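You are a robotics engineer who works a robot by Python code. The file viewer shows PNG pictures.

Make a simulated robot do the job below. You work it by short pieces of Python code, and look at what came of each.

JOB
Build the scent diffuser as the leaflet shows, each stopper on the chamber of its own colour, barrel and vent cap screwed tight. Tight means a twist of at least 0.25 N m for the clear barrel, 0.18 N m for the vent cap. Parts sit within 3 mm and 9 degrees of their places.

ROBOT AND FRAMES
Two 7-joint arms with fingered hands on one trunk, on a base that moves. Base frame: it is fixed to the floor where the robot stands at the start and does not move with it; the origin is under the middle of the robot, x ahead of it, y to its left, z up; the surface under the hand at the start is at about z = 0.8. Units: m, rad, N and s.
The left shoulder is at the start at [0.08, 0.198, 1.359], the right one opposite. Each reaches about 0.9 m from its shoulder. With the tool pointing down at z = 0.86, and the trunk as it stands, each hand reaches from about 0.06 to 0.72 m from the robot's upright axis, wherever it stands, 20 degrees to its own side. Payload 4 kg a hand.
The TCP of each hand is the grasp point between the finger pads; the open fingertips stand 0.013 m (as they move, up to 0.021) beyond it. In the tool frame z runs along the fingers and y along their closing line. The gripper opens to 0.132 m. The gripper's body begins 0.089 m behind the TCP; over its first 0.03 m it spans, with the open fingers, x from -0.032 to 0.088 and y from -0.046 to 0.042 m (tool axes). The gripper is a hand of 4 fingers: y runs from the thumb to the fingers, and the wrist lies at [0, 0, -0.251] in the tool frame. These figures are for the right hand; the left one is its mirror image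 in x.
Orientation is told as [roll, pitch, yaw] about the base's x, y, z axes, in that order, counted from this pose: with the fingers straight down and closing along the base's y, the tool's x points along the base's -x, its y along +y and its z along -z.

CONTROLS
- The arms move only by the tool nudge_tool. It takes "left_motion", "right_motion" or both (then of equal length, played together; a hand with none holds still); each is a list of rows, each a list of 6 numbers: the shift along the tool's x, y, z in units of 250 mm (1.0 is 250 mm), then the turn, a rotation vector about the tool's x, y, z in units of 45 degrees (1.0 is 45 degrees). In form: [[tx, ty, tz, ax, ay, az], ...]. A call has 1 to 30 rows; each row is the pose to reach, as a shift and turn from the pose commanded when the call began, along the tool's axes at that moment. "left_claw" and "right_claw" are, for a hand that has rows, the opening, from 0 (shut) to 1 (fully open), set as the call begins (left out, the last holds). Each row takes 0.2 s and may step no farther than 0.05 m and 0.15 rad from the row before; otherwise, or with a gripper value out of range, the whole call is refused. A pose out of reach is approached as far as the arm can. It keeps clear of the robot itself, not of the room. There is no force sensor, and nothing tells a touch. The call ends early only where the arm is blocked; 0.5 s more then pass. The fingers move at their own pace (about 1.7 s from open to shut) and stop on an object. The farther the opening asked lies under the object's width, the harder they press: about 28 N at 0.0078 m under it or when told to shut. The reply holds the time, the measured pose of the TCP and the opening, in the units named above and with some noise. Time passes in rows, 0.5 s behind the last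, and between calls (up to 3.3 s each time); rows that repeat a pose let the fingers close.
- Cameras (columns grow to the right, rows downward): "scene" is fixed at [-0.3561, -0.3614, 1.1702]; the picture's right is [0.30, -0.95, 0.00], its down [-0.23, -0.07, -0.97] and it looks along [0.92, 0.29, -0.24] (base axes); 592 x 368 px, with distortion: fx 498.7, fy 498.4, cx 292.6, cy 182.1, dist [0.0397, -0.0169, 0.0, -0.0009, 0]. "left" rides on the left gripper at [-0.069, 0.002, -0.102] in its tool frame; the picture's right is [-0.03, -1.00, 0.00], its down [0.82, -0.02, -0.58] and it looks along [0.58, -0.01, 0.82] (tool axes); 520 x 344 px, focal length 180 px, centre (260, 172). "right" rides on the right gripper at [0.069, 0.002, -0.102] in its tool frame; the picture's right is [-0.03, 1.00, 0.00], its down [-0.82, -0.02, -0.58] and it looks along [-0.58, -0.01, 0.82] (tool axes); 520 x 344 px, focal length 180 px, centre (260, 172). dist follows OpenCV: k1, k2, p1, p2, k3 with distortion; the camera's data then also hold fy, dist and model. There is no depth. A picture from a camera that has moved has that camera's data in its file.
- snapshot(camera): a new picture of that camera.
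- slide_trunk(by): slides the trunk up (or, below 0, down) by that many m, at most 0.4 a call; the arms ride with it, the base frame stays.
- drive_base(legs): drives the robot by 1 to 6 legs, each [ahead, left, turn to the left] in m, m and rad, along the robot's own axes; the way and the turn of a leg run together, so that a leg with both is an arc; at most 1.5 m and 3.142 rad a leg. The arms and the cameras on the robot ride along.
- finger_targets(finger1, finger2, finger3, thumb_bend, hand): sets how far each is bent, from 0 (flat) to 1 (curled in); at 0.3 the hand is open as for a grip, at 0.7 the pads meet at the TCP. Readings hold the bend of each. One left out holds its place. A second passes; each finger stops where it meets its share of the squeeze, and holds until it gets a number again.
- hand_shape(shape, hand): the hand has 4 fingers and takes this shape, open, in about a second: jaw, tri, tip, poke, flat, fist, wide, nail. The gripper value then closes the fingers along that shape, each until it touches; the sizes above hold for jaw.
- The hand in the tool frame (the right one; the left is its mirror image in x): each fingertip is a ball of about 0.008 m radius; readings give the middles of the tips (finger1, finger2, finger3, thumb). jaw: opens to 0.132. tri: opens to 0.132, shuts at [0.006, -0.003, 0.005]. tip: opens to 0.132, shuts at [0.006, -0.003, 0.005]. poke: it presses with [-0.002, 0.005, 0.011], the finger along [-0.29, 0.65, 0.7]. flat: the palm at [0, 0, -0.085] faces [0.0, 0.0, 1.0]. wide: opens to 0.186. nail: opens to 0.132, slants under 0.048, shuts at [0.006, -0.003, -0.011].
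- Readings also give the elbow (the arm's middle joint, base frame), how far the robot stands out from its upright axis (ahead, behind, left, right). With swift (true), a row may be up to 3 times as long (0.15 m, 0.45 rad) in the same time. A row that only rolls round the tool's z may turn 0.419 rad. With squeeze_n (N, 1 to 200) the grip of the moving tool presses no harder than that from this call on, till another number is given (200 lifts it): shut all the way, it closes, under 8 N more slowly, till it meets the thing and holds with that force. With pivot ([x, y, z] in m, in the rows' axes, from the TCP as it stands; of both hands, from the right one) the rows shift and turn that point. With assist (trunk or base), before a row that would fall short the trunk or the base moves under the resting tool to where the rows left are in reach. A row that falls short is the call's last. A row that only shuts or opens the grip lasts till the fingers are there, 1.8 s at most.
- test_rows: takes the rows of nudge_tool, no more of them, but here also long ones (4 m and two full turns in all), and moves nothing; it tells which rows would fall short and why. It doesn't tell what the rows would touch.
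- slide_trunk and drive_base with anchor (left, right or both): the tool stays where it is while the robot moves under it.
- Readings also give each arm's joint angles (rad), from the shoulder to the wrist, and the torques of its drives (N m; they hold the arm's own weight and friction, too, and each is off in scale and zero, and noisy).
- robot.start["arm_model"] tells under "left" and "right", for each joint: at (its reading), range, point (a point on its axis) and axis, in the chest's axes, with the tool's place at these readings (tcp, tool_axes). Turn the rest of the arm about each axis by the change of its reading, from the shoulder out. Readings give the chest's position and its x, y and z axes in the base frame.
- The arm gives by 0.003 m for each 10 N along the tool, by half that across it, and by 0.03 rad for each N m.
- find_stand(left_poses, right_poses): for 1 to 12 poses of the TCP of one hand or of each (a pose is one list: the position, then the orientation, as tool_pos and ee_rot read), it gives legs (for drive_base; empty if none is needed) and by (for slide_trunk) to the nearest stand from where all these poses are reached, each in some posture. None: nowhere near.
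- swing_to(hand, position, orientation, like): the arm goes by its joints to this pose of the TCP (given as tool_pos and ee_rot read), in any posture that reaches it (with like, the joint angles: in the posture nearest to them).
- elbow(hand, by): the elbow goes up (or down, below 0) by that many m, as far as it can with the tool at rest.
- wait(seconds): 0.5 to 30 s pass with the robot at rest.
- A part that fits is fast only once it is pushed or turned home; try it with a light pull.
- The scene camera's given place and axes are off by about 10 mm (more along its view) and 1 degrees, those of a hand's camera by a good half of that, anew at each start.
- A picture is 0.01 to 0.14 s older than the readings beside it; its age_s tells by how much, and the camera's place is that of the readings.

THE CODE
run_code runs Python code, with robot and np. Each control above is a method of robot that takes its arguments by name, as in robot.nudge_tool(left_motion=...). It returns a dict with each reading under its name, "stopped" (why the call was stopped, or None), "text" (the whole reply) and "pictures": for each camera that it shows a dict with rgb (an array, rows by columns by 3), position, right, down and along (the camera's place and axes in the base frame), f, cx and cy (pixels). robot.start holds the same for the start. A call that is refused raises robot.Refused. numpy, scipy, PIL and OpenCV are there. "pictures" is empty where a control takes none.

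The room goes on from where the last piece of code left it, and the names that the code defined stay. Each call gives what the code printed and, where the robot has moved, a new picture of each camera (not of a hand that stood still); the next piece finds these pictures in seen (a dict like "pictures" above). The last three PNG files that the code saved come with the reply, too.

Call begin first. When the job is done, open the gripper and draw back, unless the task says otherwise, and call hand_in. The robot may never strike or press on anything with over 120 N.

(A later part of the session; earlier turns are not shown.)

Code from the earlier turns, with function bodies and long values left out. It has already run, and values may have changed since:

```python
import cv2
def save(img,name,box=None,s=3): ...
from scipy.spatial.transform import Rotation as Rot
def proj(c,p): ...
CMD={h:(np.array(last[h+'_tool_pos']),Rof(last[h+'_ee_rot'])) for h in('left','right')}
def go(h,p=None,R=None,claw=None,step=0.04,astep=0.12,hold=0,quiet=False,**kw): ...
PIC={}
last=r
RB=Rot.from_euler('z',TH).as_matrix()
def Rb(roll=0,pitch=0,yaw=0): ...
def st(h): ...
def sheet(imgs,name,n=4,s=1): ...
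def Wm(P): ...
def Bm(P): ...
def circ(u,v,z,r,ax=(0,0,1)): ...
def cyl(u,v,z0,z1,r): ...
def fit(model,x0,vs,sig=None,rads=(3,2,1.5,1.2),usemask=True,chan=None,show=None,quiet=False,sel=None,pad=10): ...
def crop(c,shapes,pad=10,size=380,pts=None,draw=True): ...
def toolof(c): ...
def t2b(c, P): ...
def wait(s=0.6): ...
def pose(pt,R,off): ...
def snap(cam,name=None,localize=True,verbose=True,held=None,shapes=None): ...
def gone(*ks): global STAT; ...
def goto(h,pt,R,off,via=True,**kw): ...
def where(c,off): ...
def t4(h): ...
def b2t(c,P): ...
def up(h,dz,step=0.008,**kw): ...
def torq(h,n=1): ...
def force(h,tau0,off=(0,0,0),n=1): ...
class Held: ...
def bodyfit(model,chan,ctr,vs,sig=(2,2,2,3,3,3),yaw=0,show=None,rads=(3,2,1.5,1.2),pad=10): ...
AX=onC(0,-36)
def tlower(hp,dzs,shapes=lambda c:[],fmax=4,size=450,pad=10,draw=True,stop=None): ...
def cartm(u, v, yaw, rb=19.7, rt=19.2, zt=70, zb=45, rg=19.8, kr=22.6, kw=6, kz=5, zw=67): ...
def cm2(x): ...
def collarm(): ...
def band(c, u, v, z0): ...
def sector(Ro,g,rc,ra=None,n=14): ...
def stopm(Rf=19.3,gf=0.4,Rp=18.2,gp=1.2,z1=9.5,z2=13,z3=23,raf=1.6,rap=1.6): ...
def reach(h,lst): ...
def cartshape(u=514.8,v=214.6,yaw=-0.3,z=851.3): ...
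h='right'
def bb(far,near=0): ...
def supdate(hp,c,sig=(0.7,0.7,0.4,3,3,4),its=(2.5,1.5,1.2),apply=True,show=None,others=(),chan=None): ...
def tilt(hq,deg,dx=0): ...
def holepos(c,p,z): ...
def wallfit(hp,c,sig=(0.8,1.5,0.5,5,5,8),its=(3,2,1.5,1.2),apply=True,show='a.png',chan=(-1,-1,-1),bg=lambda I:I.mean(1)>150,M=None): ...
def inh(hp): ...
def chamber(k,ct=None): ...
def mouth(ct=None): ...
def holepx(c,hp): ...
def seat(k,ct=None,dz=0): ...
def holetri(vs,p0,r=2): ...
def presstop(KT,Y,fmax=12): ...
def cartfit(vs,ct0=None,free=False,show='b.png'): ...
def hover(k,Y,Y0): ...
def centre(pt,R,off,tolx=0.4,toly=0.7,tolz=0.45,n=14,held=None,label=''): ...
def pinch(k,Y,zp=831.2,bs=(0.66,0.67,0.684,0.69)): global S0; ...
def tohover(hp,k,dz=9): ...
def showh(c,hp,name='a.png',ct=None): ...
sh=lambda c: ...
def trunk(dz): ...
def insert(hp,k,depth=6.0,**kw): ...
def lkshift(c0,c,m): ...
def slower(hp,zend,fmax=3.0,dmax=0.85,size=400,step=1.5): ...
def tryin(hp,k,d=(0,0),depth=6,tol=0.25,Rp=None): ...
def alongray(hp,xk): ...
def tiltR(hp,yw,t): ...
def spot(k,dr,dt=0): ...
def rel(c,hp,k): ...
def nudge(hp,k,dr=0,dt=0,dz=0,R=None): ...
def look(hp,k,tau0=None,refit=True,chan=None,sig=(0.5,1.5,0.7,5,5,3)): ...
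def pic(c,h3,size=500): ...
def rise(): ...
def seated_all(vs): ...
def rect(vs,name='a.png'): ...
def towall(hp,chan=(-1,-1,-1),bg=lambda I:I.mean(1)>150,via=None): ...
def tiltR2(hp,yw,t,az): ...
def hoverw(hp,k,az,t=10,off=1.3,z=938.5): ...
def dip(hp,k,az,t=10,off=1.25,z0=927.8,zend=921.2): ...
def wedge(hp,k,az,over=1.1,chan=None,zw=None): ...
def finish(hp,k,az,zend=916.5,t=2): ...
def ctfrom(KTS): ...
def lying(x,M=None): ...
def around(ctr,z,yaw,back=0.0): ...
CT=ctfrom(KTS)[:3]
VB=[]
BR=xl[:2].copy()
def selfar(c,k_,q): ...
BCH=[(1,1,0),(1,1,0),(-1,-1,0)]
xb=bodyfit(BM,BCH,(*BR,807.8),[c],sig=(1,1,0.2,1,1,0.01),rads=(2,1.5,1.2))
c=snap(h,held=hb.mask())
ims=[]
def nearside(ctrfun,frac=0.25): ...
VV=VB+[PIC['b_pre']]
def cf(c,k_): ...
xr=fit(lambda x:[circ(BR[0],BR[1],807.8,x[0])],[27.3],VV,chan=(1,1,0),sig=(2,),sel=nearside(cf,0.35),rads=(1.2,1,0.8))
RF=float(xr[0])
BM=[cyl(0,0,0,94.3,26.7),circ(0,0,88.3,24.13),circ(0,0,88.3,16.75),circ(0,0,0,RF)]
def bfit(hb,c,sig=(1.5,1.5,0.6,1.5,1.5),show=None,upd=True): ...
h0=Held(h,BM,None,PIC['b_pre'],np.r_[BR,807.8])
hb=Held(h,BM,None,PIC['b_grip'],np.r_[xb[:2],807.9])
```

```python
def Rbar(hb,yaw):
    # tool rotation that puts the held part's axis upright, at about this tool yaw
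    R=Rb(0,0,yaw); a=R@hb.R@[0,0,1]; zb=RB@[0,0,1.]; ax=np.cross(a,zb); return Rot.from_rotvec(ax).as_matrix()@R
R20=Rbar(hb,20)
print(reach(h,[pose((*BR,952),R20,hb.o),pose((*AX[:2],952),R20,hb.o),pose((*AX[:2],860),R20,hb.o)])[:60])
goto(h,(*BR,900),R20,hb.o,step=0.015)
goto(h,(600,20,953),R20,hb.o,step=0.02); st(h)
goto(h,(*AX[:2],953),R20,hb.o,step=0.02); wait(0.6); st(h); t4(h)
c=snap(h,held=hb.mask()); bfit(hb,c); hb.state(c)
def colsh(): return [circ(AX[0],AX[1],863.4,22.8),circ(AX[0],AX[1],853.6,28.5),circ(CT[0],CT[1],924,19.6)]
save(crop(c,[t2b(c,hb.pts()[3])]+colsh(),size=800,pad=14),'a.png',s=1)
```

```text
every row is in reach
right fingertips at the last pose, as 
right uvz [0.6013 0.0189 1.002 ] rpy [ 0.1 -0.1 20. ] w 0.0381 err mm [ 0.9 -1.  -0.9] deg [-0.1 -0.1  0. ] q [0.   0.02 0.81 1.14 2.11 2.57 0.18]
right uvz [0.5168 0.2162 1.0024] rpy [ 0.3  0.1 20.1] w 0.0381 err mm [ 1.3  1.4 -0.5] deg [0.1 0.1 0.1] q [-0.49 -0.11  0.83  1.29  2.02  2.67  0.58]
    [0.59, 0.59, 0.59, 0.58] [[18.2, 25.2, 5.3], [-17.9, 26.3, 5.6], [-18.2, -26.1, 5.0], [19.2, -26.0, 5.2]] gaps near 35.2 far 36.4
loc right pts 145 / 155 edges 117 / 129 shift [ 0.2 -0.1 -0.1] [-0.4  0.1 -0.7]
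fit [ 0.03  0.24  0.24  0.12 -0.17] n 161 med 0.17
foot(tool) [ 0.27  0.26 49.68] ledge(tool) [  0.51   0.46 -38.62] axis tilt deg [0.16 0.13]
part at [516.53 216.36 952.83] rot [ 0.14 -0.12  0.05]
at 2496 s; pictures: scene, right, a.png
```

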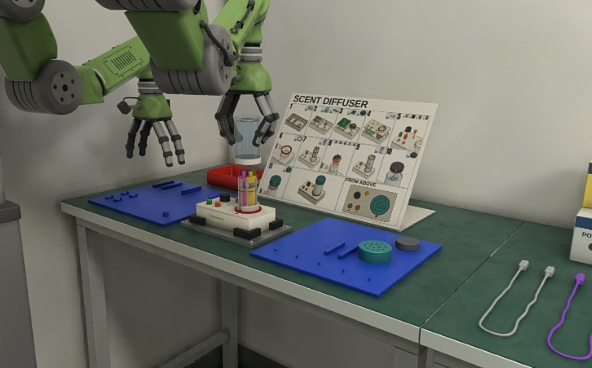

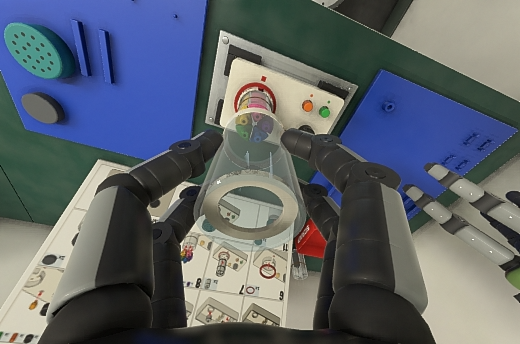

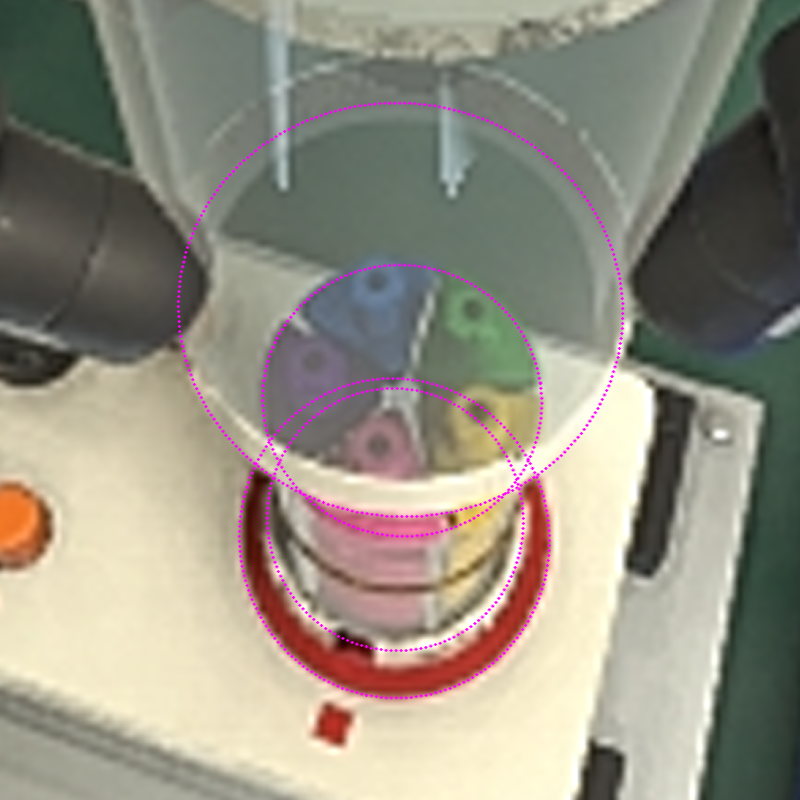

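```python
R20=Rbar(hb,20); ims=[]
def bpic(c,size=500): return crop(c,[t2b(c,hb.pts()[3])]+colsh()[:2],size=size,pad=10)
c=centre((*AX[:2],940),R20,hb.o,tolx=0.8,toly=0.8,tolz=1.5,held=hb.mask(),n=5); ims.append(bpic(c)); tau0=torq(h,2)
for z in (927,916,895,875):
    goto(h,(*AX[:2],z),R20,hb.o,step=0.004); wait(0.5); c=snap(h,verbose=False,held=hb.mask()); hb.state(c); ims.append(bpic(c))
    e=where(c,hb.o)[:2]-AX[:2]; print(np.round(e,2),np.round(force(h,tau0,hb.o),1))
    if np.linalg.norm(e)>2.5: break
    if np.linalg.norm(e)>1.0: c=centre((*AX[:2],z),R20,hb.o,tolx=0.8,toly=0.8,tolz=1.5,held=hb.mask(),n=4)
sheet(ims,'a.png',3); t4(h); st(h)
```

```text
e(tool) [-0.42 -0.91  0.52];  e(tool) [-0.42 -0.89  0.53];  e(tool) [-0.47  0.13  0.43];
part at [514.71 214.84 927.63] rot [ 0.16 -0.08  0.06]
[-0.36 -0.01] [ 0.2  0.1 -0.1]
part at [514.51 215.75 916.42] rot [ 0.18 -0.1   0.07]
[-0.56  0.9 ] [-0.2 -0.1  0.8]
  e(tool) [ 0.23  1.06 -0.46];  e(tool) [ 0.32 -0.12  0.08];
part at [515.84 214.88 894.28] rot [ 0.1  -0.14  0.02]
[0.77 0.03] [-0.2 -0.2  0.1]
part at [516.03 215.76 874.57] rot [ 0.14 -0.14  0.05]
[0.96 0.91] [-0.  -0.3  0.1]
  e(tool) [-1.13  0.57  0.36];  e(tool) [-0.85 -0.67  0.35];  e(tool) [ 0.21 -0.01 -0.03];
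    [0.6, 0.6, 0.59, 0.58] [[18.2, 25.2, 5.3], [-18.4, 24.2, 5.2], [-17.3, -26.1, 5.1], [18.4, -25.4, 4.9]] gaps near 34.6 far 34.3
right uvz [0.5146 0.2138 0.9251] rpy [ 0.3  0.1 20.1] w 0.0378 err mm [-0.8 -0.8  0.4] deg [ 0.2 -0.   0.1] q [-0.49 -0.04  0.52  1.36  2.28  2.33  0.84]
at 2514 s; pictures: scene, right, a.png
```

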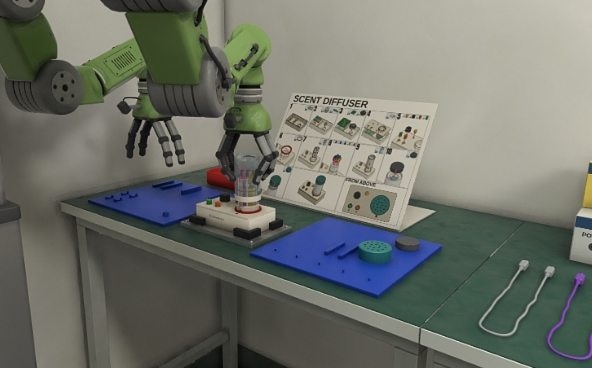

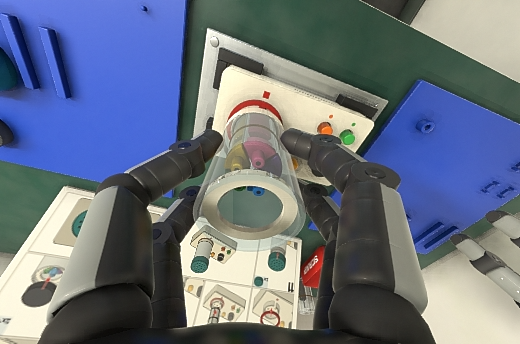

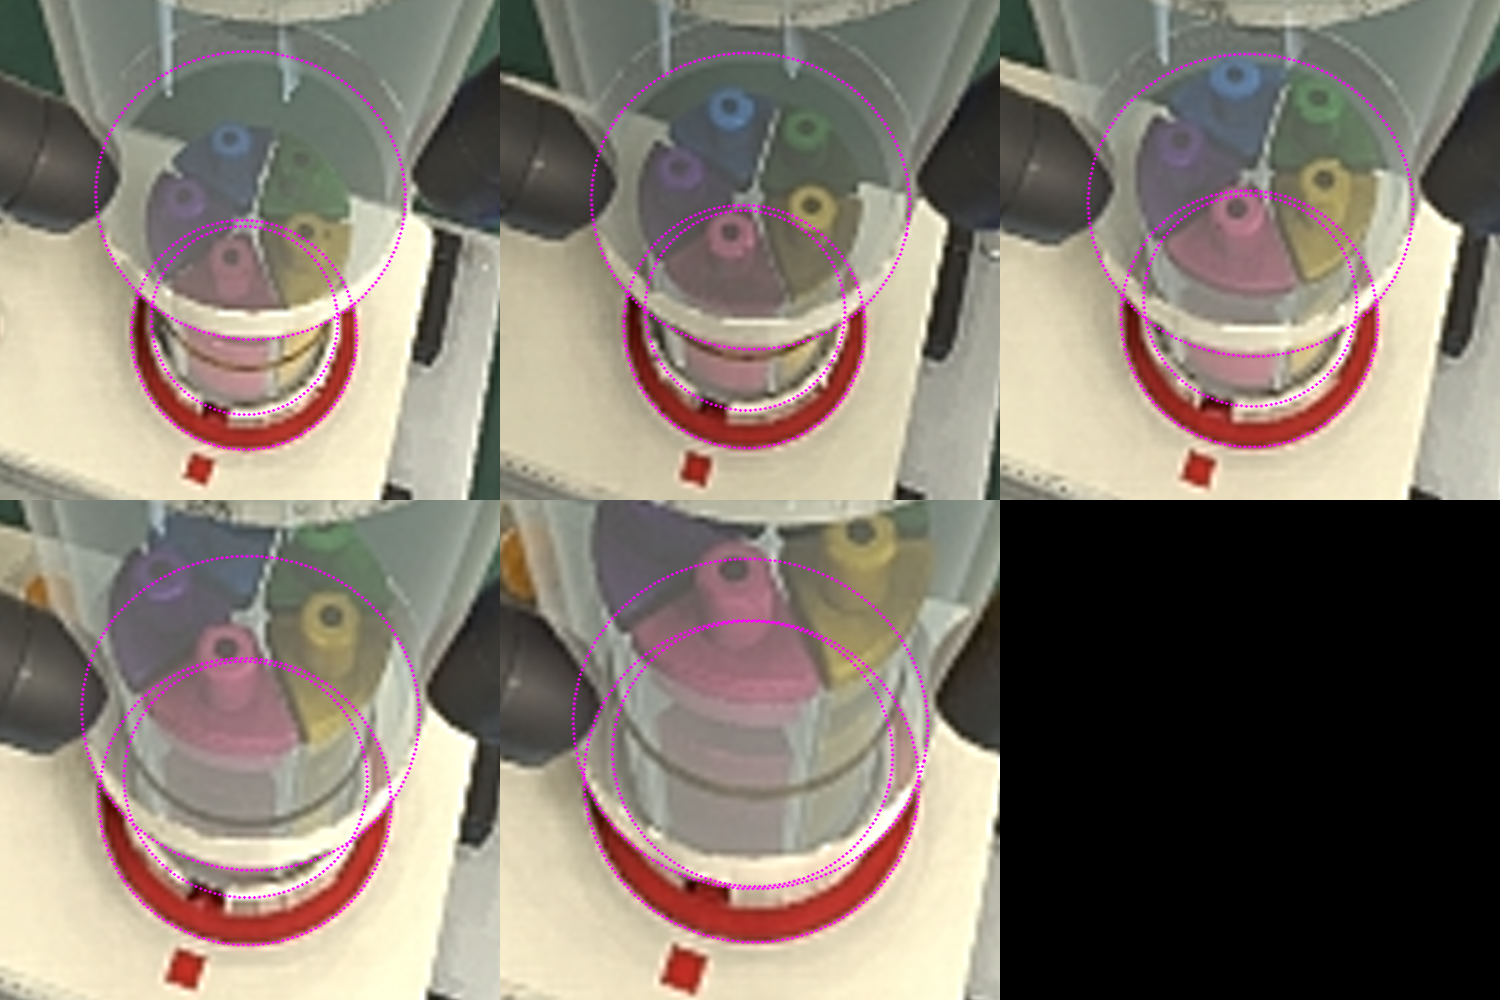

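```python
def Ryaw(hb,yaw): return RB@Rot.from_euler('z',yaw-20,degrees=True).as_matrix()@RB.T@Rbar(hb,20)
for top_ in (150,170,190,210):
    print(top_,reach(h,[pose((*AX[:2],875),Ryaw(hb,100),hb.o),pose((*AX[:2],875),Ryaw(hb,top_),hb.o),pose((*AX[:2],856),Ryaw(hb,top_),hb.o)])[:160].split('\n')[0])
print(reach(h,[pose((*AX[:2],856),Ryaw(hb,-100),hb.o)])[:160].split('\n')[0])
print(last.keys())
T=[]
for i in range(6): wait(0.5); T.append(last[h+'_joint torques'])
print(np.round(np.mean(T,0),3),np.round(np.std(T,0),3))
print(robot.start['arm_model']['right'])
```

```text
150 every row is in reach
170 every row is in reach
190 every row is in reach
210 right hand would fall short: row 12, 13 (row 12: joint 7 at its end (1 is at the shoulder); short by 0.003 m and 0.698 rad; another posture of the arm reaches t
every row is in reach
dict_keys(['stopped', 'text', 'clock', 'left_tool_pos', 'left_ee_rot', 'left_grip_width', 'left_shape', 'left_bend', 'left_fingertips', 'left_joint angles', 'left_joint torques', 'left_elbow', 'right_tool_pos', 'right_ee_rot', 'right_grip_width', 'right_shape', 'right_bend', 'right_fingertips', 'right_joint angles', 'right_joint torques', 'right_elbow', 'trunk travel left (down, up)', 'robot x, y, heading', 'stands out', 'chest position', 'chest axes', 'pictures'])
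[-0.083 10.472 11.587  6.738  0.033  0.06  -0.03 ] [0.224 0.14  0.211 0.163 0.031 0.031 0.034]
{'at': [0.58469, -0.35081, 1.46485, 0.93811, 1.8792, 2.82569, -0.27629], 'range': [[-1.8675, 1.8675], [-1.15192, 2.16421], [-0.45379, 1.65806], [0.03491, 2.56563], [-2.86234, 2.86234], [-2.86234, 2.86234], [-3.00197, 3.00197]], 'point': [[0.0779, -0.1978, 0.1003], [0.078, -0.1978, 0.0002], [0.0301, -0.1659, -0.1576], [0.1691, -0.2579, -0.1991], [0.2552, -0.3149, -0.1857], [0.4084, -0.4164, -0.0895], [0.4085, -0.4164, -0.1595]], 'axis': [[0.0014, 0.0002, -1.0], [-0.5519, -0.8339, -0.001], [-0.5519, -0.8339, -0.001], [-0.5519, -0.8339, -0.001], [0.7384, -0.4893, 0.464], [0.834, -0.2363, -0.4986], [0.0019, 0.0001, -1.0]], 'slides': [False, False, False, False, False, False, False], 'tcp': [0.4089, -0.4164, -0.3408], 'tool_axes': [[-1.0, 0.0, -0.0019], [0.0, 1.0, 0.0001], [0.0019, 0.0001, -1.0]]}
at 2517 s; pictures: scene
```

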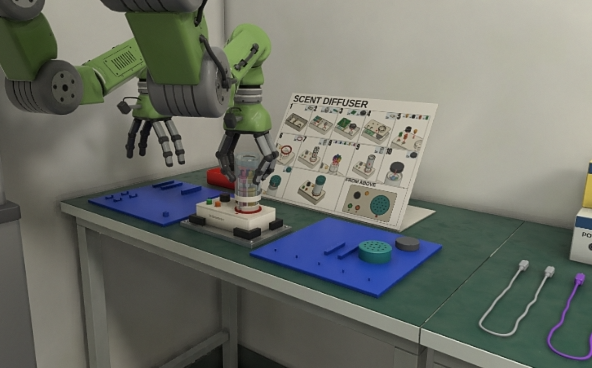

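```python
def j7(n=1): return float(torq(h,n)[6])
LOG=[]
def turnto(hp,yaw,z,ctr,astep=0.06,show=True,n=2):
    goto(h,(*ctr,z),Ryaw(hp,yaw),hp.o,step=0.003,astep=astep); wait(0.5); T=torq(h,n); c=snap(h,verbose=False,held=hp.mask()); w_=where(c,hp.o)
    p,R=toolof(c); dy=np.degrees(Rot.from_matrix(RB.T@R@CMD[h][1].T@RB).as_rotvec())
    LOG.append((yaw,z,*w_,*dy,*T,*last[h+'_joint angles']))
    if show: print('yaw',yaw,'z',z,'err',np.round(w_-[*ctr,z],2),'rot err',np.round(dy,2),'T7 %.3f'%T[6],'q',np.round(last[h+'_joint angles'],2))
    return c
ims=[]
for yw in (50,80,110,140,170,160,150):
    c=turnto(hb,yw,875,AX[:2]); ims.append(bpic(c,380))
    if np.linalg.norm(where(c,hb.o)[:2]-AX[:2])>2.5: break
sheet(ims,'a.png',4); t4(h)
```

```text
yaw 50 z 875 err [-1.   -0.5  -1.11] rot err [ 0.06  0.15 -0.11] T7 0.020 q [-0.49 -0.06  0.58  1.31  2.3   2.31  0.34]
yaw 80 z 875 err [-0.71  0.34  0.57] rot err [ 0.26  0.17 -0.47] T7 -0.030 q [-0.49 -0.09  0.65  1.26  2.31  2.29 -0.17]
yaw 110 z 875 err [-0.84  1.16  1.86] rot err [ 0.19  0.22 -0.34] T7 0.015 q [-0.5  -0.14  0.75  1.18  2.34  2.24 -0.66]
yaw 140 z 875 err [-2.11  0.57  1.42] rot err [ 0.25  0.23 -0.44] T7 -0.020 q [-0.5  -0.17  0.81  1.13  2.36  2.22 -1.16]
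yaw 170 z 875 err [-2.12 -0.18 -0.02] rot err [ 0.29  0.33 -0.3 ] T7 -0.035 q [-0.5  -0.2   0.87  1.08  2.38  2.18 -1.67]
yaw 160 z 875 err [-1.11  0.31  0.02] rot err [0.42 0.15 0.01] T7 -0.040 q [-0.49 -0.19  0.85  1.1   2.38  2.18 -1.51]
yaw 150 z 875 err [-1.06 -0.98  0.78] rot err [ 0.39  0.25 -0.11] T7 -0.035 q [-0.49 -0.18  0.83  1.11  2.37  2.2  -1.34]
    [0.6, 0.6, 0.59, 0.58] [[18.4, 25.0, 3.5], [-18.4, 24.2, 5.2], [-17.3, -26.1, 5.1], [18.4, -25.4, 4.9]] gaps near 34.4 far 34.3
at 2539 s; pictures: scene, right, a.png
```

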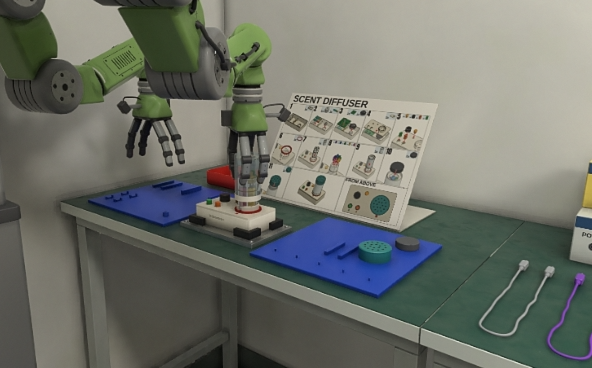

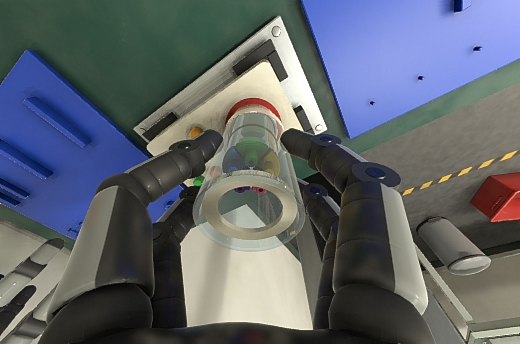

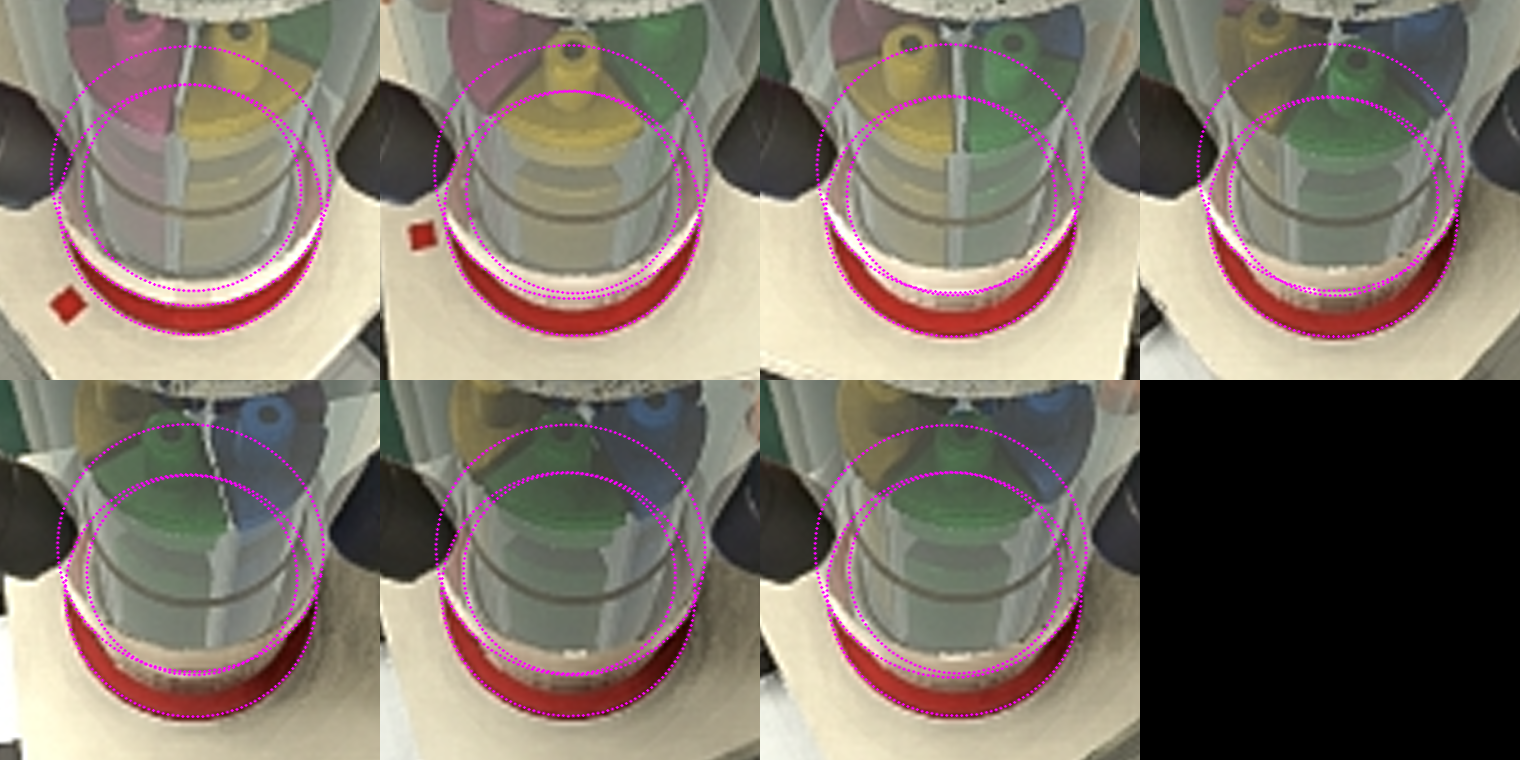

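```python
YW=175; Rw=Ryaw(hb,YW)
goto(h,(*AX[:2],872),Rw,hb.o,step=0.003,astep=0.06)
c=centre((*AX[:2],867.5),Rw,hb.o,tolx=0.45,toly=0.45,tolz=1.0,held=hb.mask(),n=14); bfit(hb,c,upd=False,show='b.png')
if c['good']:
    c=tlower(hb,[2,1.5,1.5,1.5,1.5,1.2,1.2,1.2,1,1,1,1,1],lambda c:colsh()[:2],fmax=3.5,size=380); t4(h)
```

```text
e(tool) [-1.3  -0.49 -0.5 ];  e(tool) [-1.26 -0.5  -0.51];  e(tool) [ 0.54  0.69 -0.04];  e(tool) [ 0.01 -0.13  0.67];
fit [ 0.14  0.01 -0.27  0.1   0.03] n 241 med 0.16
foot(tool) [ 0.27  0.26 49.68] ledge(tool) [  0.51   0.46 -38.62] axis tilt deg [0.16 0.13]
dz 2 defl [ 0.  -0.8  0.3] F [ 0.1 -0.  -0.2] part at [514.91 214.5  865.13] rot [ -0.25  -0.4  154.94]
dz 1.5 defl [ 0.3 -0.8  0.2] F [-0.3 -0.2  0.2] part at [515.16 214.58 863.51] rot [ -0.27  -0.44 154.93]
dz 1.5 defl [ 0.5 -0.6  0.9] F [-0.   0.1  0.4] part at [515.39 214.72 862.73] rot [ -0.22  -0.38 154.93]
dz 1.5 defl [ 0.4 -0.6 -0.1] F [-0.4  0.  -1.7] part at [515.3  214.69 860.18] rot [ -0.26  -0.4  154.92]
dz 1.5 defl [ 0.5 -0.6  0.9] F [ 0.5  0.5 -0.7] part at [515.47 214.75 859.77] rot [ -0.29  -0.31 154.92]
dz 1.2 defl [ 0.4 -0.6  1.9] F [0.2 0.3 3.9] part at [515.39 214.76 859.56] rot [ -0.33  -0.32 154.93]
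    [0.6, 0.6, 0.59, 0.58] [[18.4, 25.1, 4.1], [-18.4, 24.2, 5.2], [-17.3, -26.1, 5.1], [18.4, -25.4, 4.9]] gaps near 34.5 far 34.3
at 2554 s; pictures: scene, right, left, b.png, a.png
```

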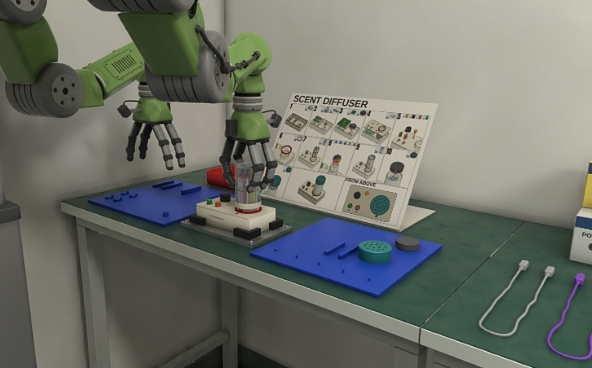

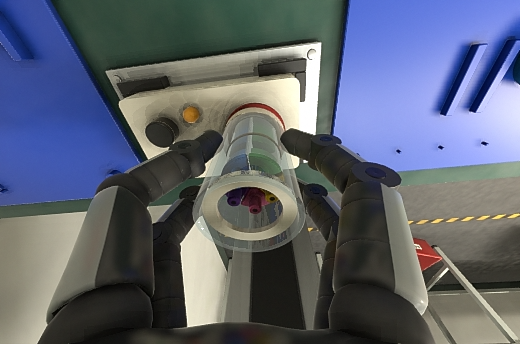

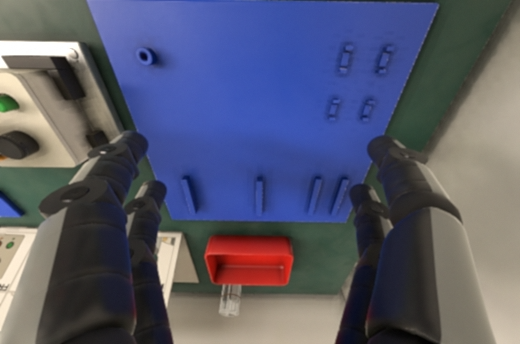

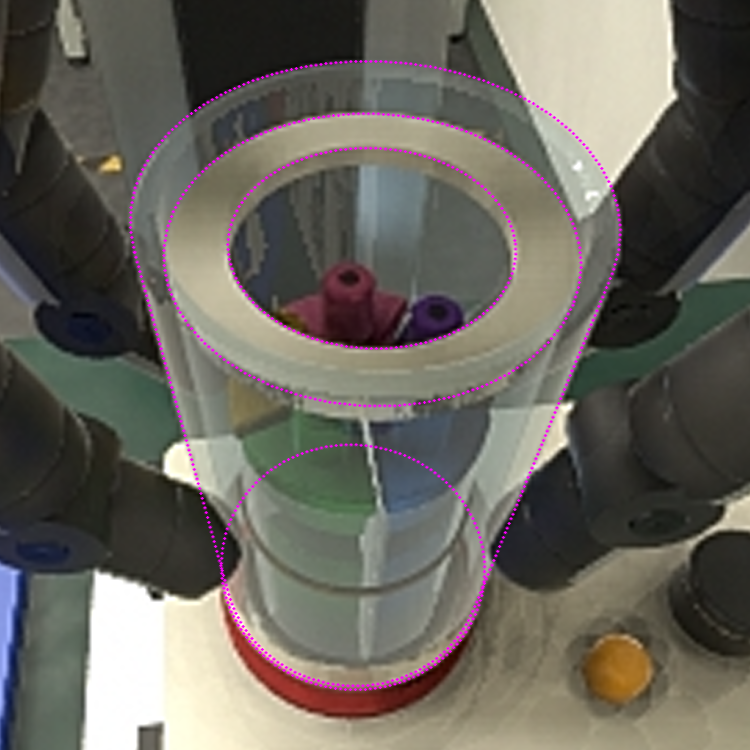

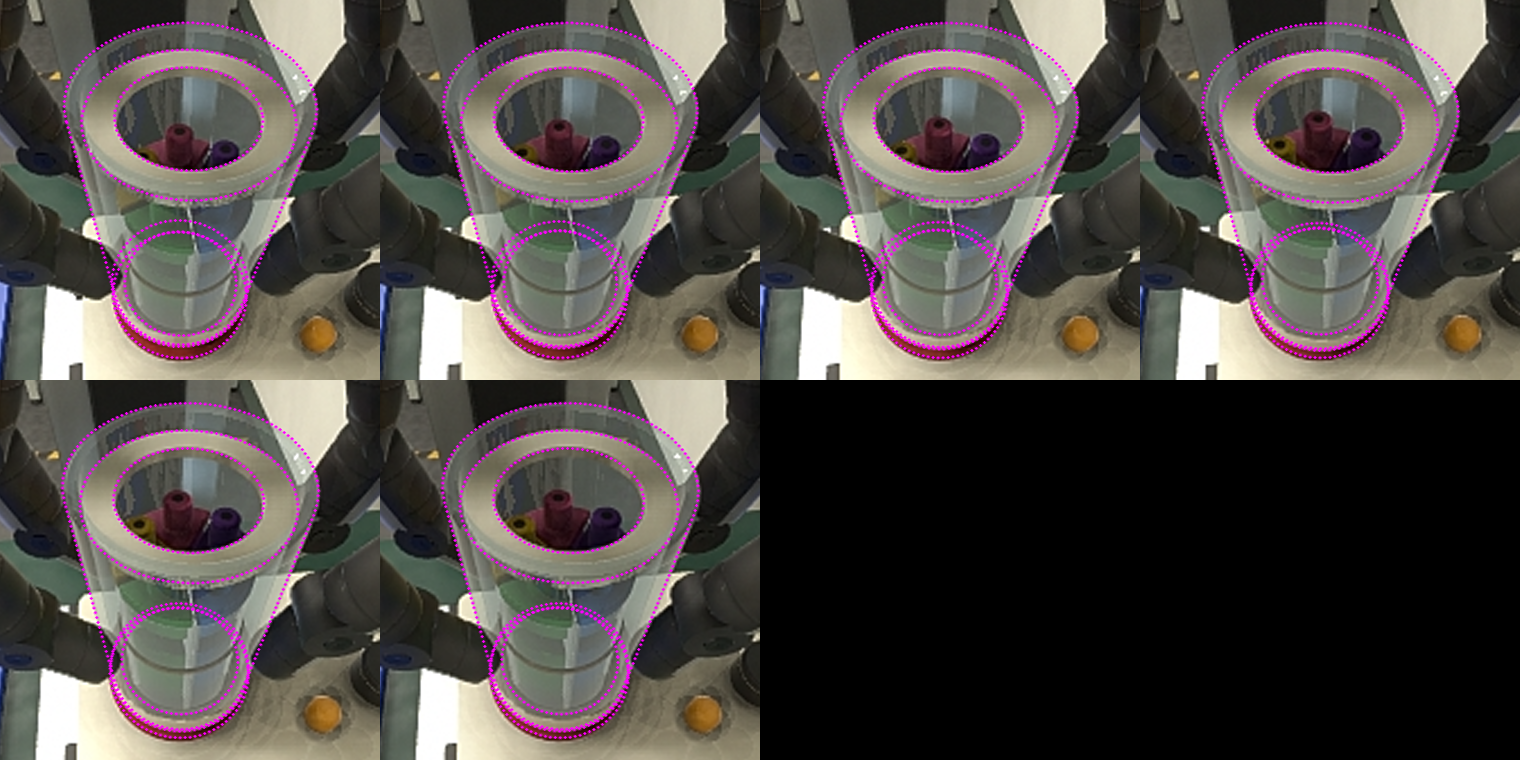

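```python
go(h,claw=0.1,hold=3,squeeze_n=15,quiet=True); wait(0.5); t4(h)
SC=dict(turn=0.0)
def screw(hp,y0,y1,dy=20,pitch=4.0,tmax=0.15,pre=1.8,fitf=None,ctr=None,lat=0.5):
    ctr=AX[:2] if ctr is None else ctr
    ims=[]; y=y0; cm=Bm(CMD[h][0]+CMD[h][1]@hp.o*1e-3)
    while y>y1+0.01:
        d=min(dy,y-y1); y-=d; SC['turn']+=d; cm[2]-=pitch*d/360
        r=goto(h,cm,Ryaw(hp,y),hp.o,step=0.003,astep=0.07); wait(0.5); T=torq(h,2); c=snap(h,verbose=False,held=hp.mask()); w_=where(c,hp.o)
        p,R=toolof(c); dr=np.degrees(Rot.from_matrix(RB.T@R@CMD[h][1].T@RB).as_rotvec()); x=fitf(hp,c) if fitf else np.zeros(5)
        print('yaw %.0f turn %.0f'%(y,SC['turn']),'lat',np.round(w_[:2]-ctr,1),'z %.2f'%w_[2],'inhand',np.round(x,1),'defl %.1f'%(w_[2]-cm[2]),'rot',np.round(dr,2),'T7 %.3f'%T[6],'j7 %.2f'%last[h+'_joint angles'][6],'w %.1f'%(last[h+'_grip_width']*1e3))
        ims.append(crop(c,[t2b(c,P) for P in hp.pts()],size=380,pad=14,draw=False))
        if r.get('stopped') or abs(T[6]+0.02)>tmax: break
        cm[2]+=np.clip(0.5*((w_[2]-cm[2])-pre),-0.8,0.8); cm[:2]-=np.clip(lat*(w_[:2]-ctr),-0.6,0.6)
    SC['yaw']=y; sheet(ims[-12:],'a.png',4); return c
import io,contextlib
def qfit(hb,c):
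    with contextlib.redirect_stdout(io.StringIO()): return bfit(hb,c,upd=False,sig=(1.5,1.5,1.5,1.5,1.5))
c=screw(hb,175,55,fitf=qfit)
```

```text
[0.6, 0.6, 0.59, 0.58] [[18.4, 25.1, 4.1], [-18.4, 24.6, 3.2], [-17.3, -26.1, 5.1], [18.4, -25.4, 4.9]] gaps near 34.5 far 34.7
yaw 155 turn 20 lat [0.2 0.2] z 859.24 inhand [-0.1  0.2  0.   0.   0.3] defl 1.8 rot [ 0.33  0.05 -0.17] T7 0.010 j7 -1.40 w 38.1
yaw 135 turn 40 lat [0.4 0.4] z 859.22 inhand [-0.1  0.2  0.4  0.1  0.1] defl 2.0 rot [ 0.16 -0.22  0.18] T7 0.025 j7 -1.06 w 38.1
yaw 115 turn 60 lat [0.4 0.2] z 859.04 inhand [-0.   0.1  0.3  0.1  0.2] defl 2.0 rot [ 0.2  -0.24  0.01] T7 0.035 j7 -0.72 w 37.9
yaw 95 turn 80 lat [0. 0.] z 858.93 inhand [ 0.1 -0.1  0.1 -0.1  0.2] defl 2.0 rot [ 0.23 -0.11  0.12] T7 0.000 j7 -0.39 w 37.8
yaw 75 turn 100 lat [ 0.  -0.2] z 858.61 inhand [ 0.2  0.2  0.2 -0.2  0. ] defl 1.8 rot [ 0.07  0.02 -0.02] T7 0.070 j7 -0.05 w 37.9
yaw 55 turn 120 lat [ 0.3 -0.1] z 858.09 inhand [ 0.1  0.2  0.4 -0.3  0. ] defl 1.5 rot [ 0.14  0.06 -0.16] T7 -0.005 j7 0.29 w 38.6
at 2571 s; pictures: scene, right, a.png
```

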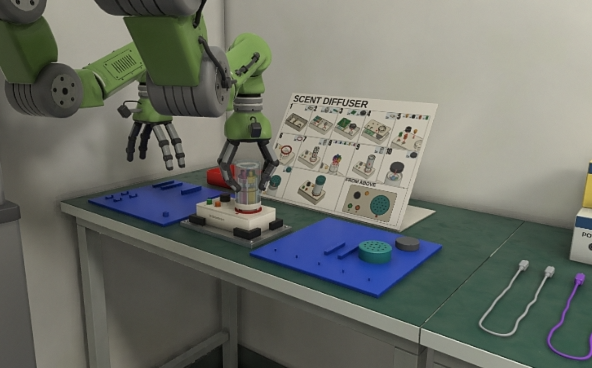

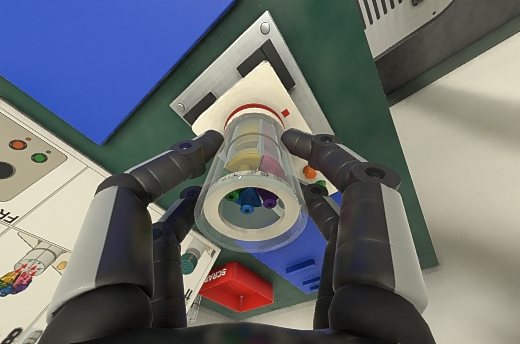

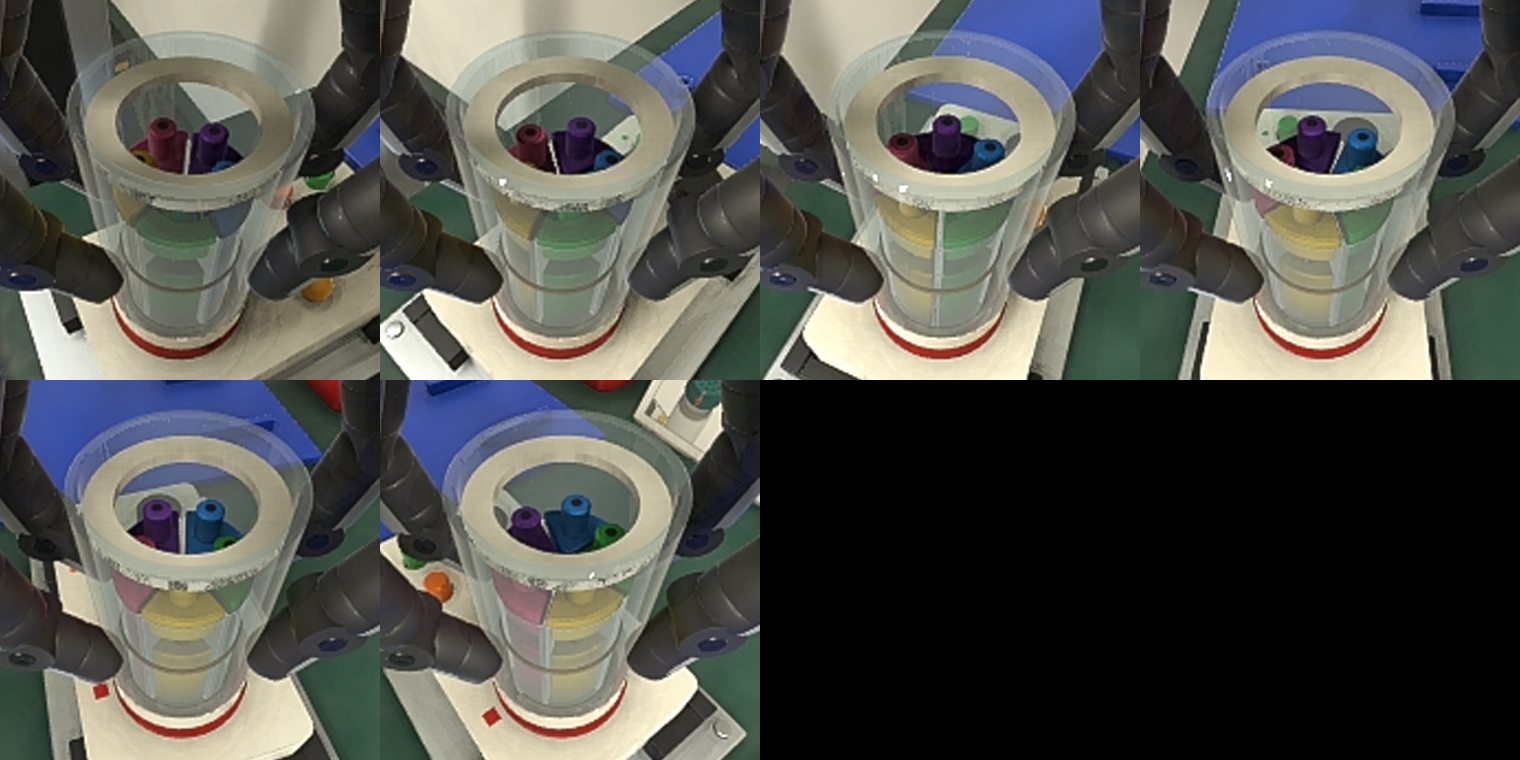

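```python
c=screw(hb,55,-90,fitf=qfit)
```

```text
yaw 35 turn 140 lat [ 0.2 -0.3] z 858.27 inhand [ 0.1  0.3  0.3 -0.2 -0.1] defl 1.9 rot [ 0.18  0.06 -0.2 ] T7 -0.035 j7 0.63 w 38.2
yaw 15 turn 160 lat [-0.3 -0.5] z 857.85 inhand [ 0.1  0.3  0.2 -0.2 -0. ] defl 1.7 rot [0.19 0.02 0.1 ] T7 -0.030 j7 0.97 w 38.2
yaw -5 turn 180 lat [-0.1 -0.3] z 857.56 inhand [ 0.2  0.3  0.  -0.   0.1] defl 1.7 rot [ 0.07  0.15 -0.11] T7 0.015 j7 1.31 w 38.5
yaw -25 turn 200 lat [ 0.1 -0.1] z 857.34 inhand [ 0.   0.2  0.4 -0.2  0.2] defl 1.7 rot [ 0.09 -0.08 -0.17] T7 0.025 j7 1.66 w 38.6
yaw -45 turn 220 lat [-0.3 -0.2] z 857.16 inhand [-0.   0.5  0.5 -0.  -0. ] defl 1.8 rot [ 0.12 -0.01 -0.17] T7 -0.020 j7 2.00 w 38.6
yaw -65 turn 240 lat [-0.5  0.3] z 857.56 inhand [ 0.2  0.6  0.4  0.3 -0.2] defl 2.4 rot [0.25 0.37 0.07] T7 0.030 j7 2.34 w 38.6
yaw -85 turn 260 lat [-0.3  0.1] z 857.17 inhand [0.1 0.4 0.5 0.3 0.1] defl 1.9 rot [0.04 0.22 0.01] T7 0.030 j7 2.68 w 38.8
yaw -90 turn 265 lat [0.1 0.1] z 857.01 inhand [ 0.1  0.2  0.7  0.2 -0. ] defl 1.8 rot [ 0.18  0.22 -0.11] T7 0.005 j7 2.77 w 39.0
at 2591 s; pictures: scene, right, a.png
```

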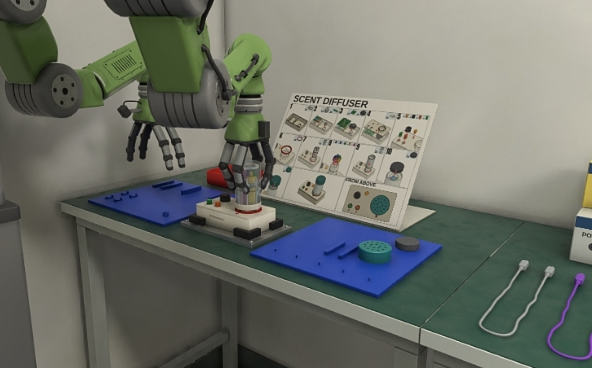

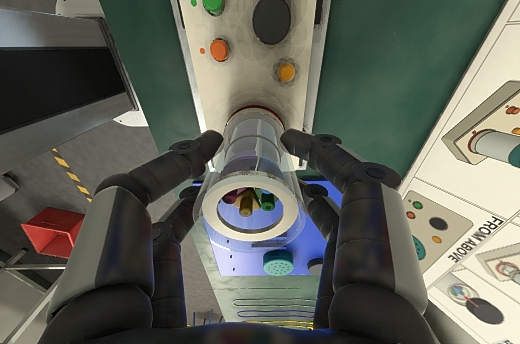

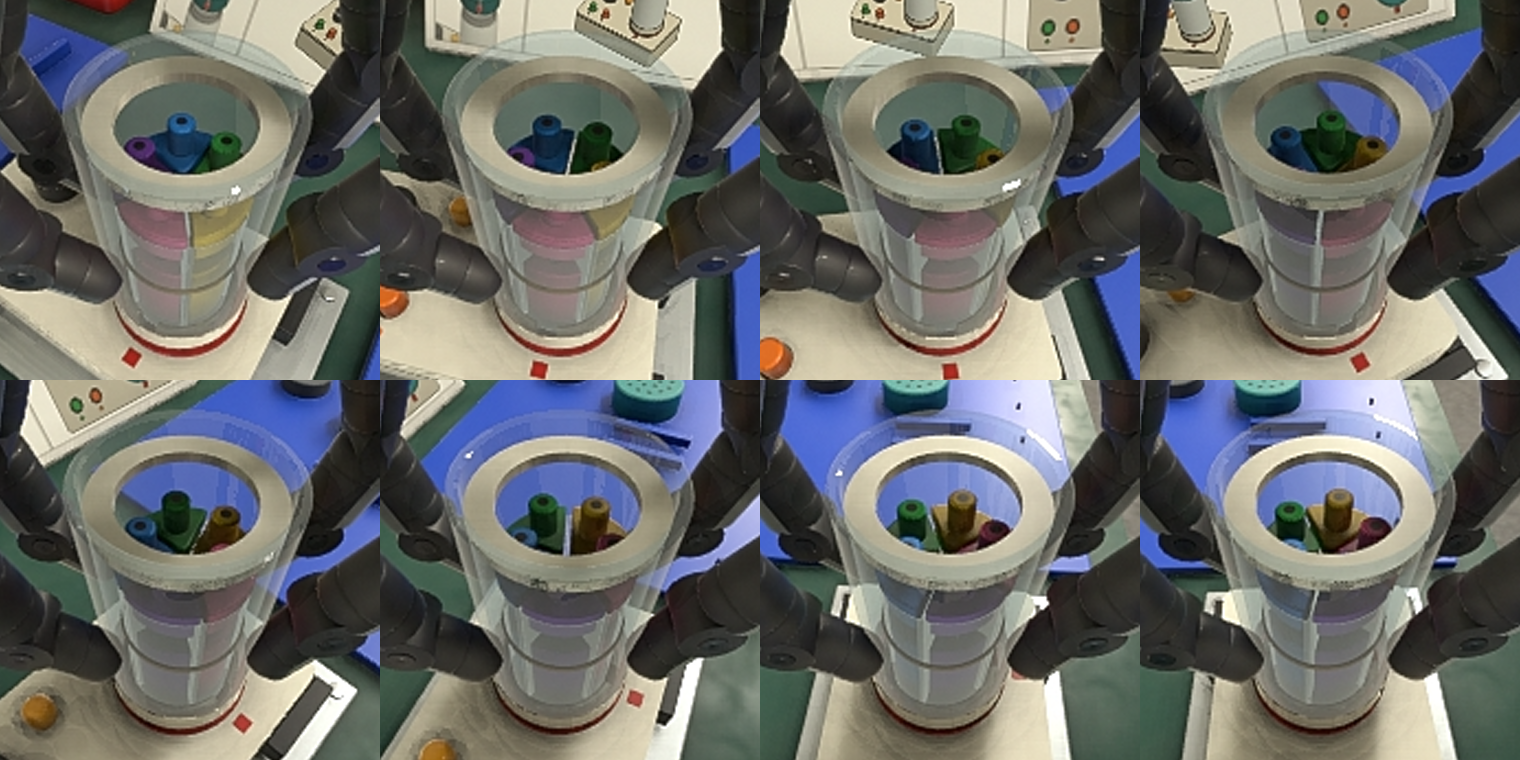

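```python
def regrip(hp,y0,y1,zf,clawopen,sq,clawshut=0.1,lift=1.5,ctr=None,fitf=None,oo=None):
    ctr=AX[:2] if ctr is None else ctr
    up(h,lift,step=0.002); go(h,claw=clawopen,hold=6,squeeze_n=20,quiet=True); wait(0.5); t4(h)
    if oo is not None: hp.o=np.array(oo,float)
    ys=np.linspace(y0,y1,int(np.ceil(abs(y1-y0)/100))+1)[1:]
    for y in ys:
        r=goto(h,(*ctr,zf),Ryaw(hp,y),hp.o,step=0.003,astep=0.13)
        if r.get('stopped'): return None
    c=centre((*ctr,zf),Ryaw(hp,y1),hp.o,tolx=0.4,toly=0.4,tolz=1.0,held=hp.mask(),n=12)
    if fitf: print('in hand before closing',np.round(fitf(hp,c),2))
    go(h,claw=clawshut,hold=7,squeeze_n=sq,quiet=True); wait(0.6); t4(h)
    c=snap(h,verbose=False,held=hp.mask()); hp.state(c); print('T',np.round(torq(h,2),2))
    if fitf: print('in hand after closing',np.round(fitf(hp,c),2))
    return c
c=regrip(hb,-90,175,857.3,0.5,15,fitf=qfit); save(crop(c,[t2b(c,P) for P in hb.pts()],size=700,pad=20),'a.png',s=1)
```

```text
[0.5, 0.5, 0.5, 0.5] [[18.1, 41.7, 4.8], [-18.3, 41.1, 4.8], [-18.3, -39.9, 5.4], [18.9, -39.9, 4.5]] gaps near 65.6 far 65.0
  e(tool) [ 0.28 -1.09 -1.82];  e(tool) [ 0.42  0.12 -0.3 ];  e(tool) [-0.72  0.77  0.62];  e(tool) [-0.48 -0.73  0.1 ];  e(tool) [ 0.36 -0.09 -0.29];
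in hand before closing [ 0.15  0.23 -0.08  0.23  0.31]
    [0.6, 0.59, 0.59, 0.59] [[18.0, 25.3, 4.7], [-17.9, 26.1, 5.3], [-17.2, -25.8, 5.4], [19.0, -26.5, 4.6]] gaps near 35.8 far 35.9
part at [515.48 215.04 857.17] rot [ -0.21  -0.32 154.89]
T [ 0.22 10.28 12.9   7.12 -0.06  0.04  0.  ]
in hand after closing [0.3  0.24 0.3  0.13 0.33]
at 2612 s; pictures: scene, right, a.png
```

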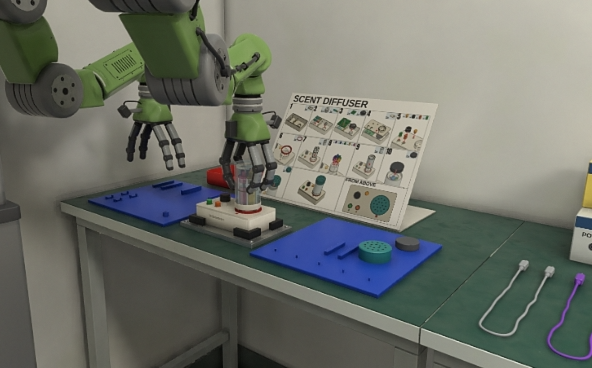

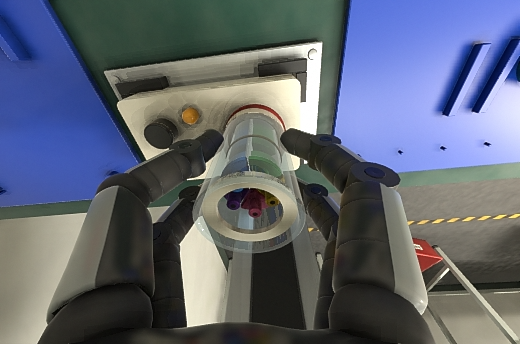

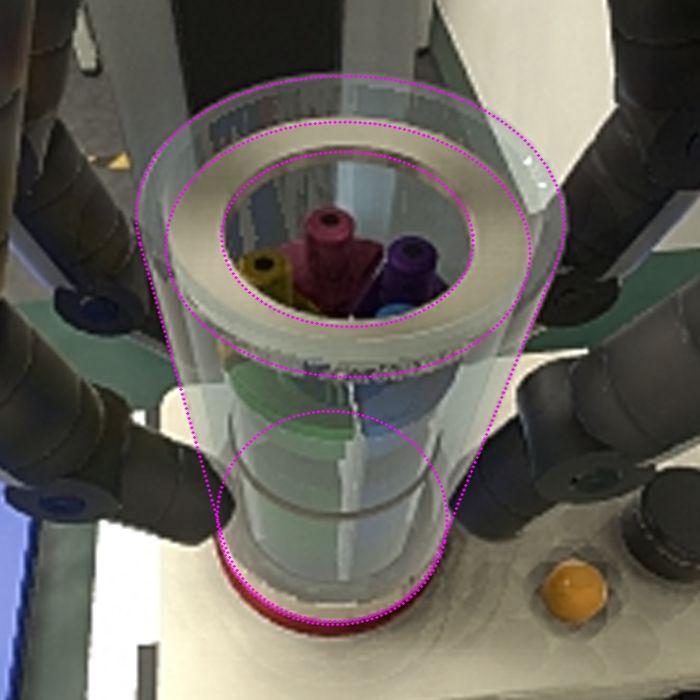

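```python
trunk(-1.0); wait(0.5)
c=screw(hb,175,-85,dy=15,pitch=3.2,pre=1.5,tmax=0.13,fitf=qfit)
```

```text
yaw 160 turn 280 lat [-0.1 -0.1] z 856.96 inhand [ 0.2  0.1 -0.1 -0.3  0.6] defl 0.5 rot [0.3  0.13 0.18] T7 -0.020 j7 -1.49 w 37.9
yaw 145 turn 295 lat [0.2 0. ] z 856.23 inhand [ 0.5  0.3 -0.8 -0.2  0.7] defl 0.4 rot [ 0.2   0.09 -0.14] T7 -0.010 j7 -1.23 w 37.9
yaw 130 turn 310 lat [ 0.3 -0. ] z 856.29 inhand [ 0.4  0.2 -0.   0.3  0.5] defl 1.2 rot [ 0.26 -0.04 -0.23] T7 0.005 j7 -0.97 w 37.9
yaw 115 turn 325 lat [0.3 0.1] z 856.43 inhand [0.1 0.3 0.7 0.  0.5] defl 1.6 rot [ 0.4  -0.1  -0.13] T7 0.010 j7 -0.72 w 37.7
yaw 100 turn 340 lat [ 0.  -0.2] z 856.31 inhand [0.3 0.2 0.6 0.2 0.4] defl 1.6 rot [ 0.23 -0.3   0.06] T7 0.015 j7 -0.47 w 37.6
yaw 85 turn 355 lat [ 0.3 -0.5] z 856.07 inhand [0.4 0.4 0.6 0.1 0.2] defl 1.4 rot [ 0.08 -0.22 -0.21] T7 0.010 j7 -0.21 w 37.2
yaw 70 turn 370 lat [-0.1 -0.3] z 855.76 inhand [ 0.4  0.1  0.7 -0.2  0.3] defl 1.3 rot [ 0.33 -0.16 -0.21] T7 -0.025 j7 0.04 w 37.9
yaw 55 turn 385 lat [ 0.1 -0.2] z 855.64 inhand [ 0.3  0.1  0.9 -0.1  0.3] defl 1.4 rot [ 0.16 -0.17 -0.02] T7 0.030 j7 0.30 w 37.9
yaw 40 turn 400 lat [0.3 0.3] z 855.23 inhand [ 0.5  0.2  0.9 -0.1  0.1] defl 1.2 rot [-0.05 -0.05 -0.  ] T7 0.015 j7 0.55 w 37.9
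yaw 25 turn 415 lat [0.2 0.1] z 855.31 inhand [ 0.7  0.4  0.1  0.  -0.1] defl 1.6 rot [ 0.04 -0.22 -0.12] T7 0.030 j7 0.81 w 38.2
yaw 10 turn 430 lat [-0.7 -0.5] z 854.95 inhand [ 0.9  0.6 -0.6 -0.3  0.5] defl 1.3 rot [ 0.2  -0.01 -0.05] T7 0.010 j7 1.06 w 37.7
yaw -5 turn 445 lat [-0.4 -0.4] z 854.92 inhand [ 0.8  0.7 -0.5  0.1  0.6] defl 1.5 rot [-0.07  0.04 -0.18] T7 -0.010 j7 1.32 w 37.7
yaw -20 turn 460 lat [ 0.  -0.2] z 855.15 inhand [ 0.6  0.5 -0.2  0.   0.5] defl 1.9 rot [-0.03  0.05 -0.2 ] T7 0.005 j7 1.58 w 37.7
yaw -35 turn 475 lat [0.2 0.1] z 854.75 inhand [ 0.5  0.6  0.8 -0.   0. ] defl 1.4 rot [ 0.03  0.11 -0.08] T7 0.055 j7 1.83 w 37.7
yaw -50 turn 490 lat [-0.5  0.3] z 854.51 inhand [ 0.5  0.6  0.9 -0.2  0.1] defl 1.4 rot [ 0.   -0.19 -0.03] T7 0.015 j7 2.09 w 37.5
yaw -65 turn 505 lat [-0.3  0.5] z 854.42 inhand [0.5 0.7 0.9 0.1 0.1] defl 1.5 rot [-0.09  0.1  -0.11] T7 0.020 j7 2.35 w 37.3
yaw -80 turn 520 lat [-0.4  0.4] z 854.39 inhand [0.2 0.7 1.  0.1 0.2] defl 1.6 rot [-0.06  0.09 -0.01] T7 0.015 j7 2.60 w 37.3
yaw -85 turn 525 lat [-0.3  0.3] z 854.37 inhand [0.2 0.6 0.9 0.  0.1] defl 1.6 rot [ 0.05  0.03 -0.01] T7 0.020 j7 2.69 w 37.3
at 2653 s; pictures: scene, right, a.png
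```

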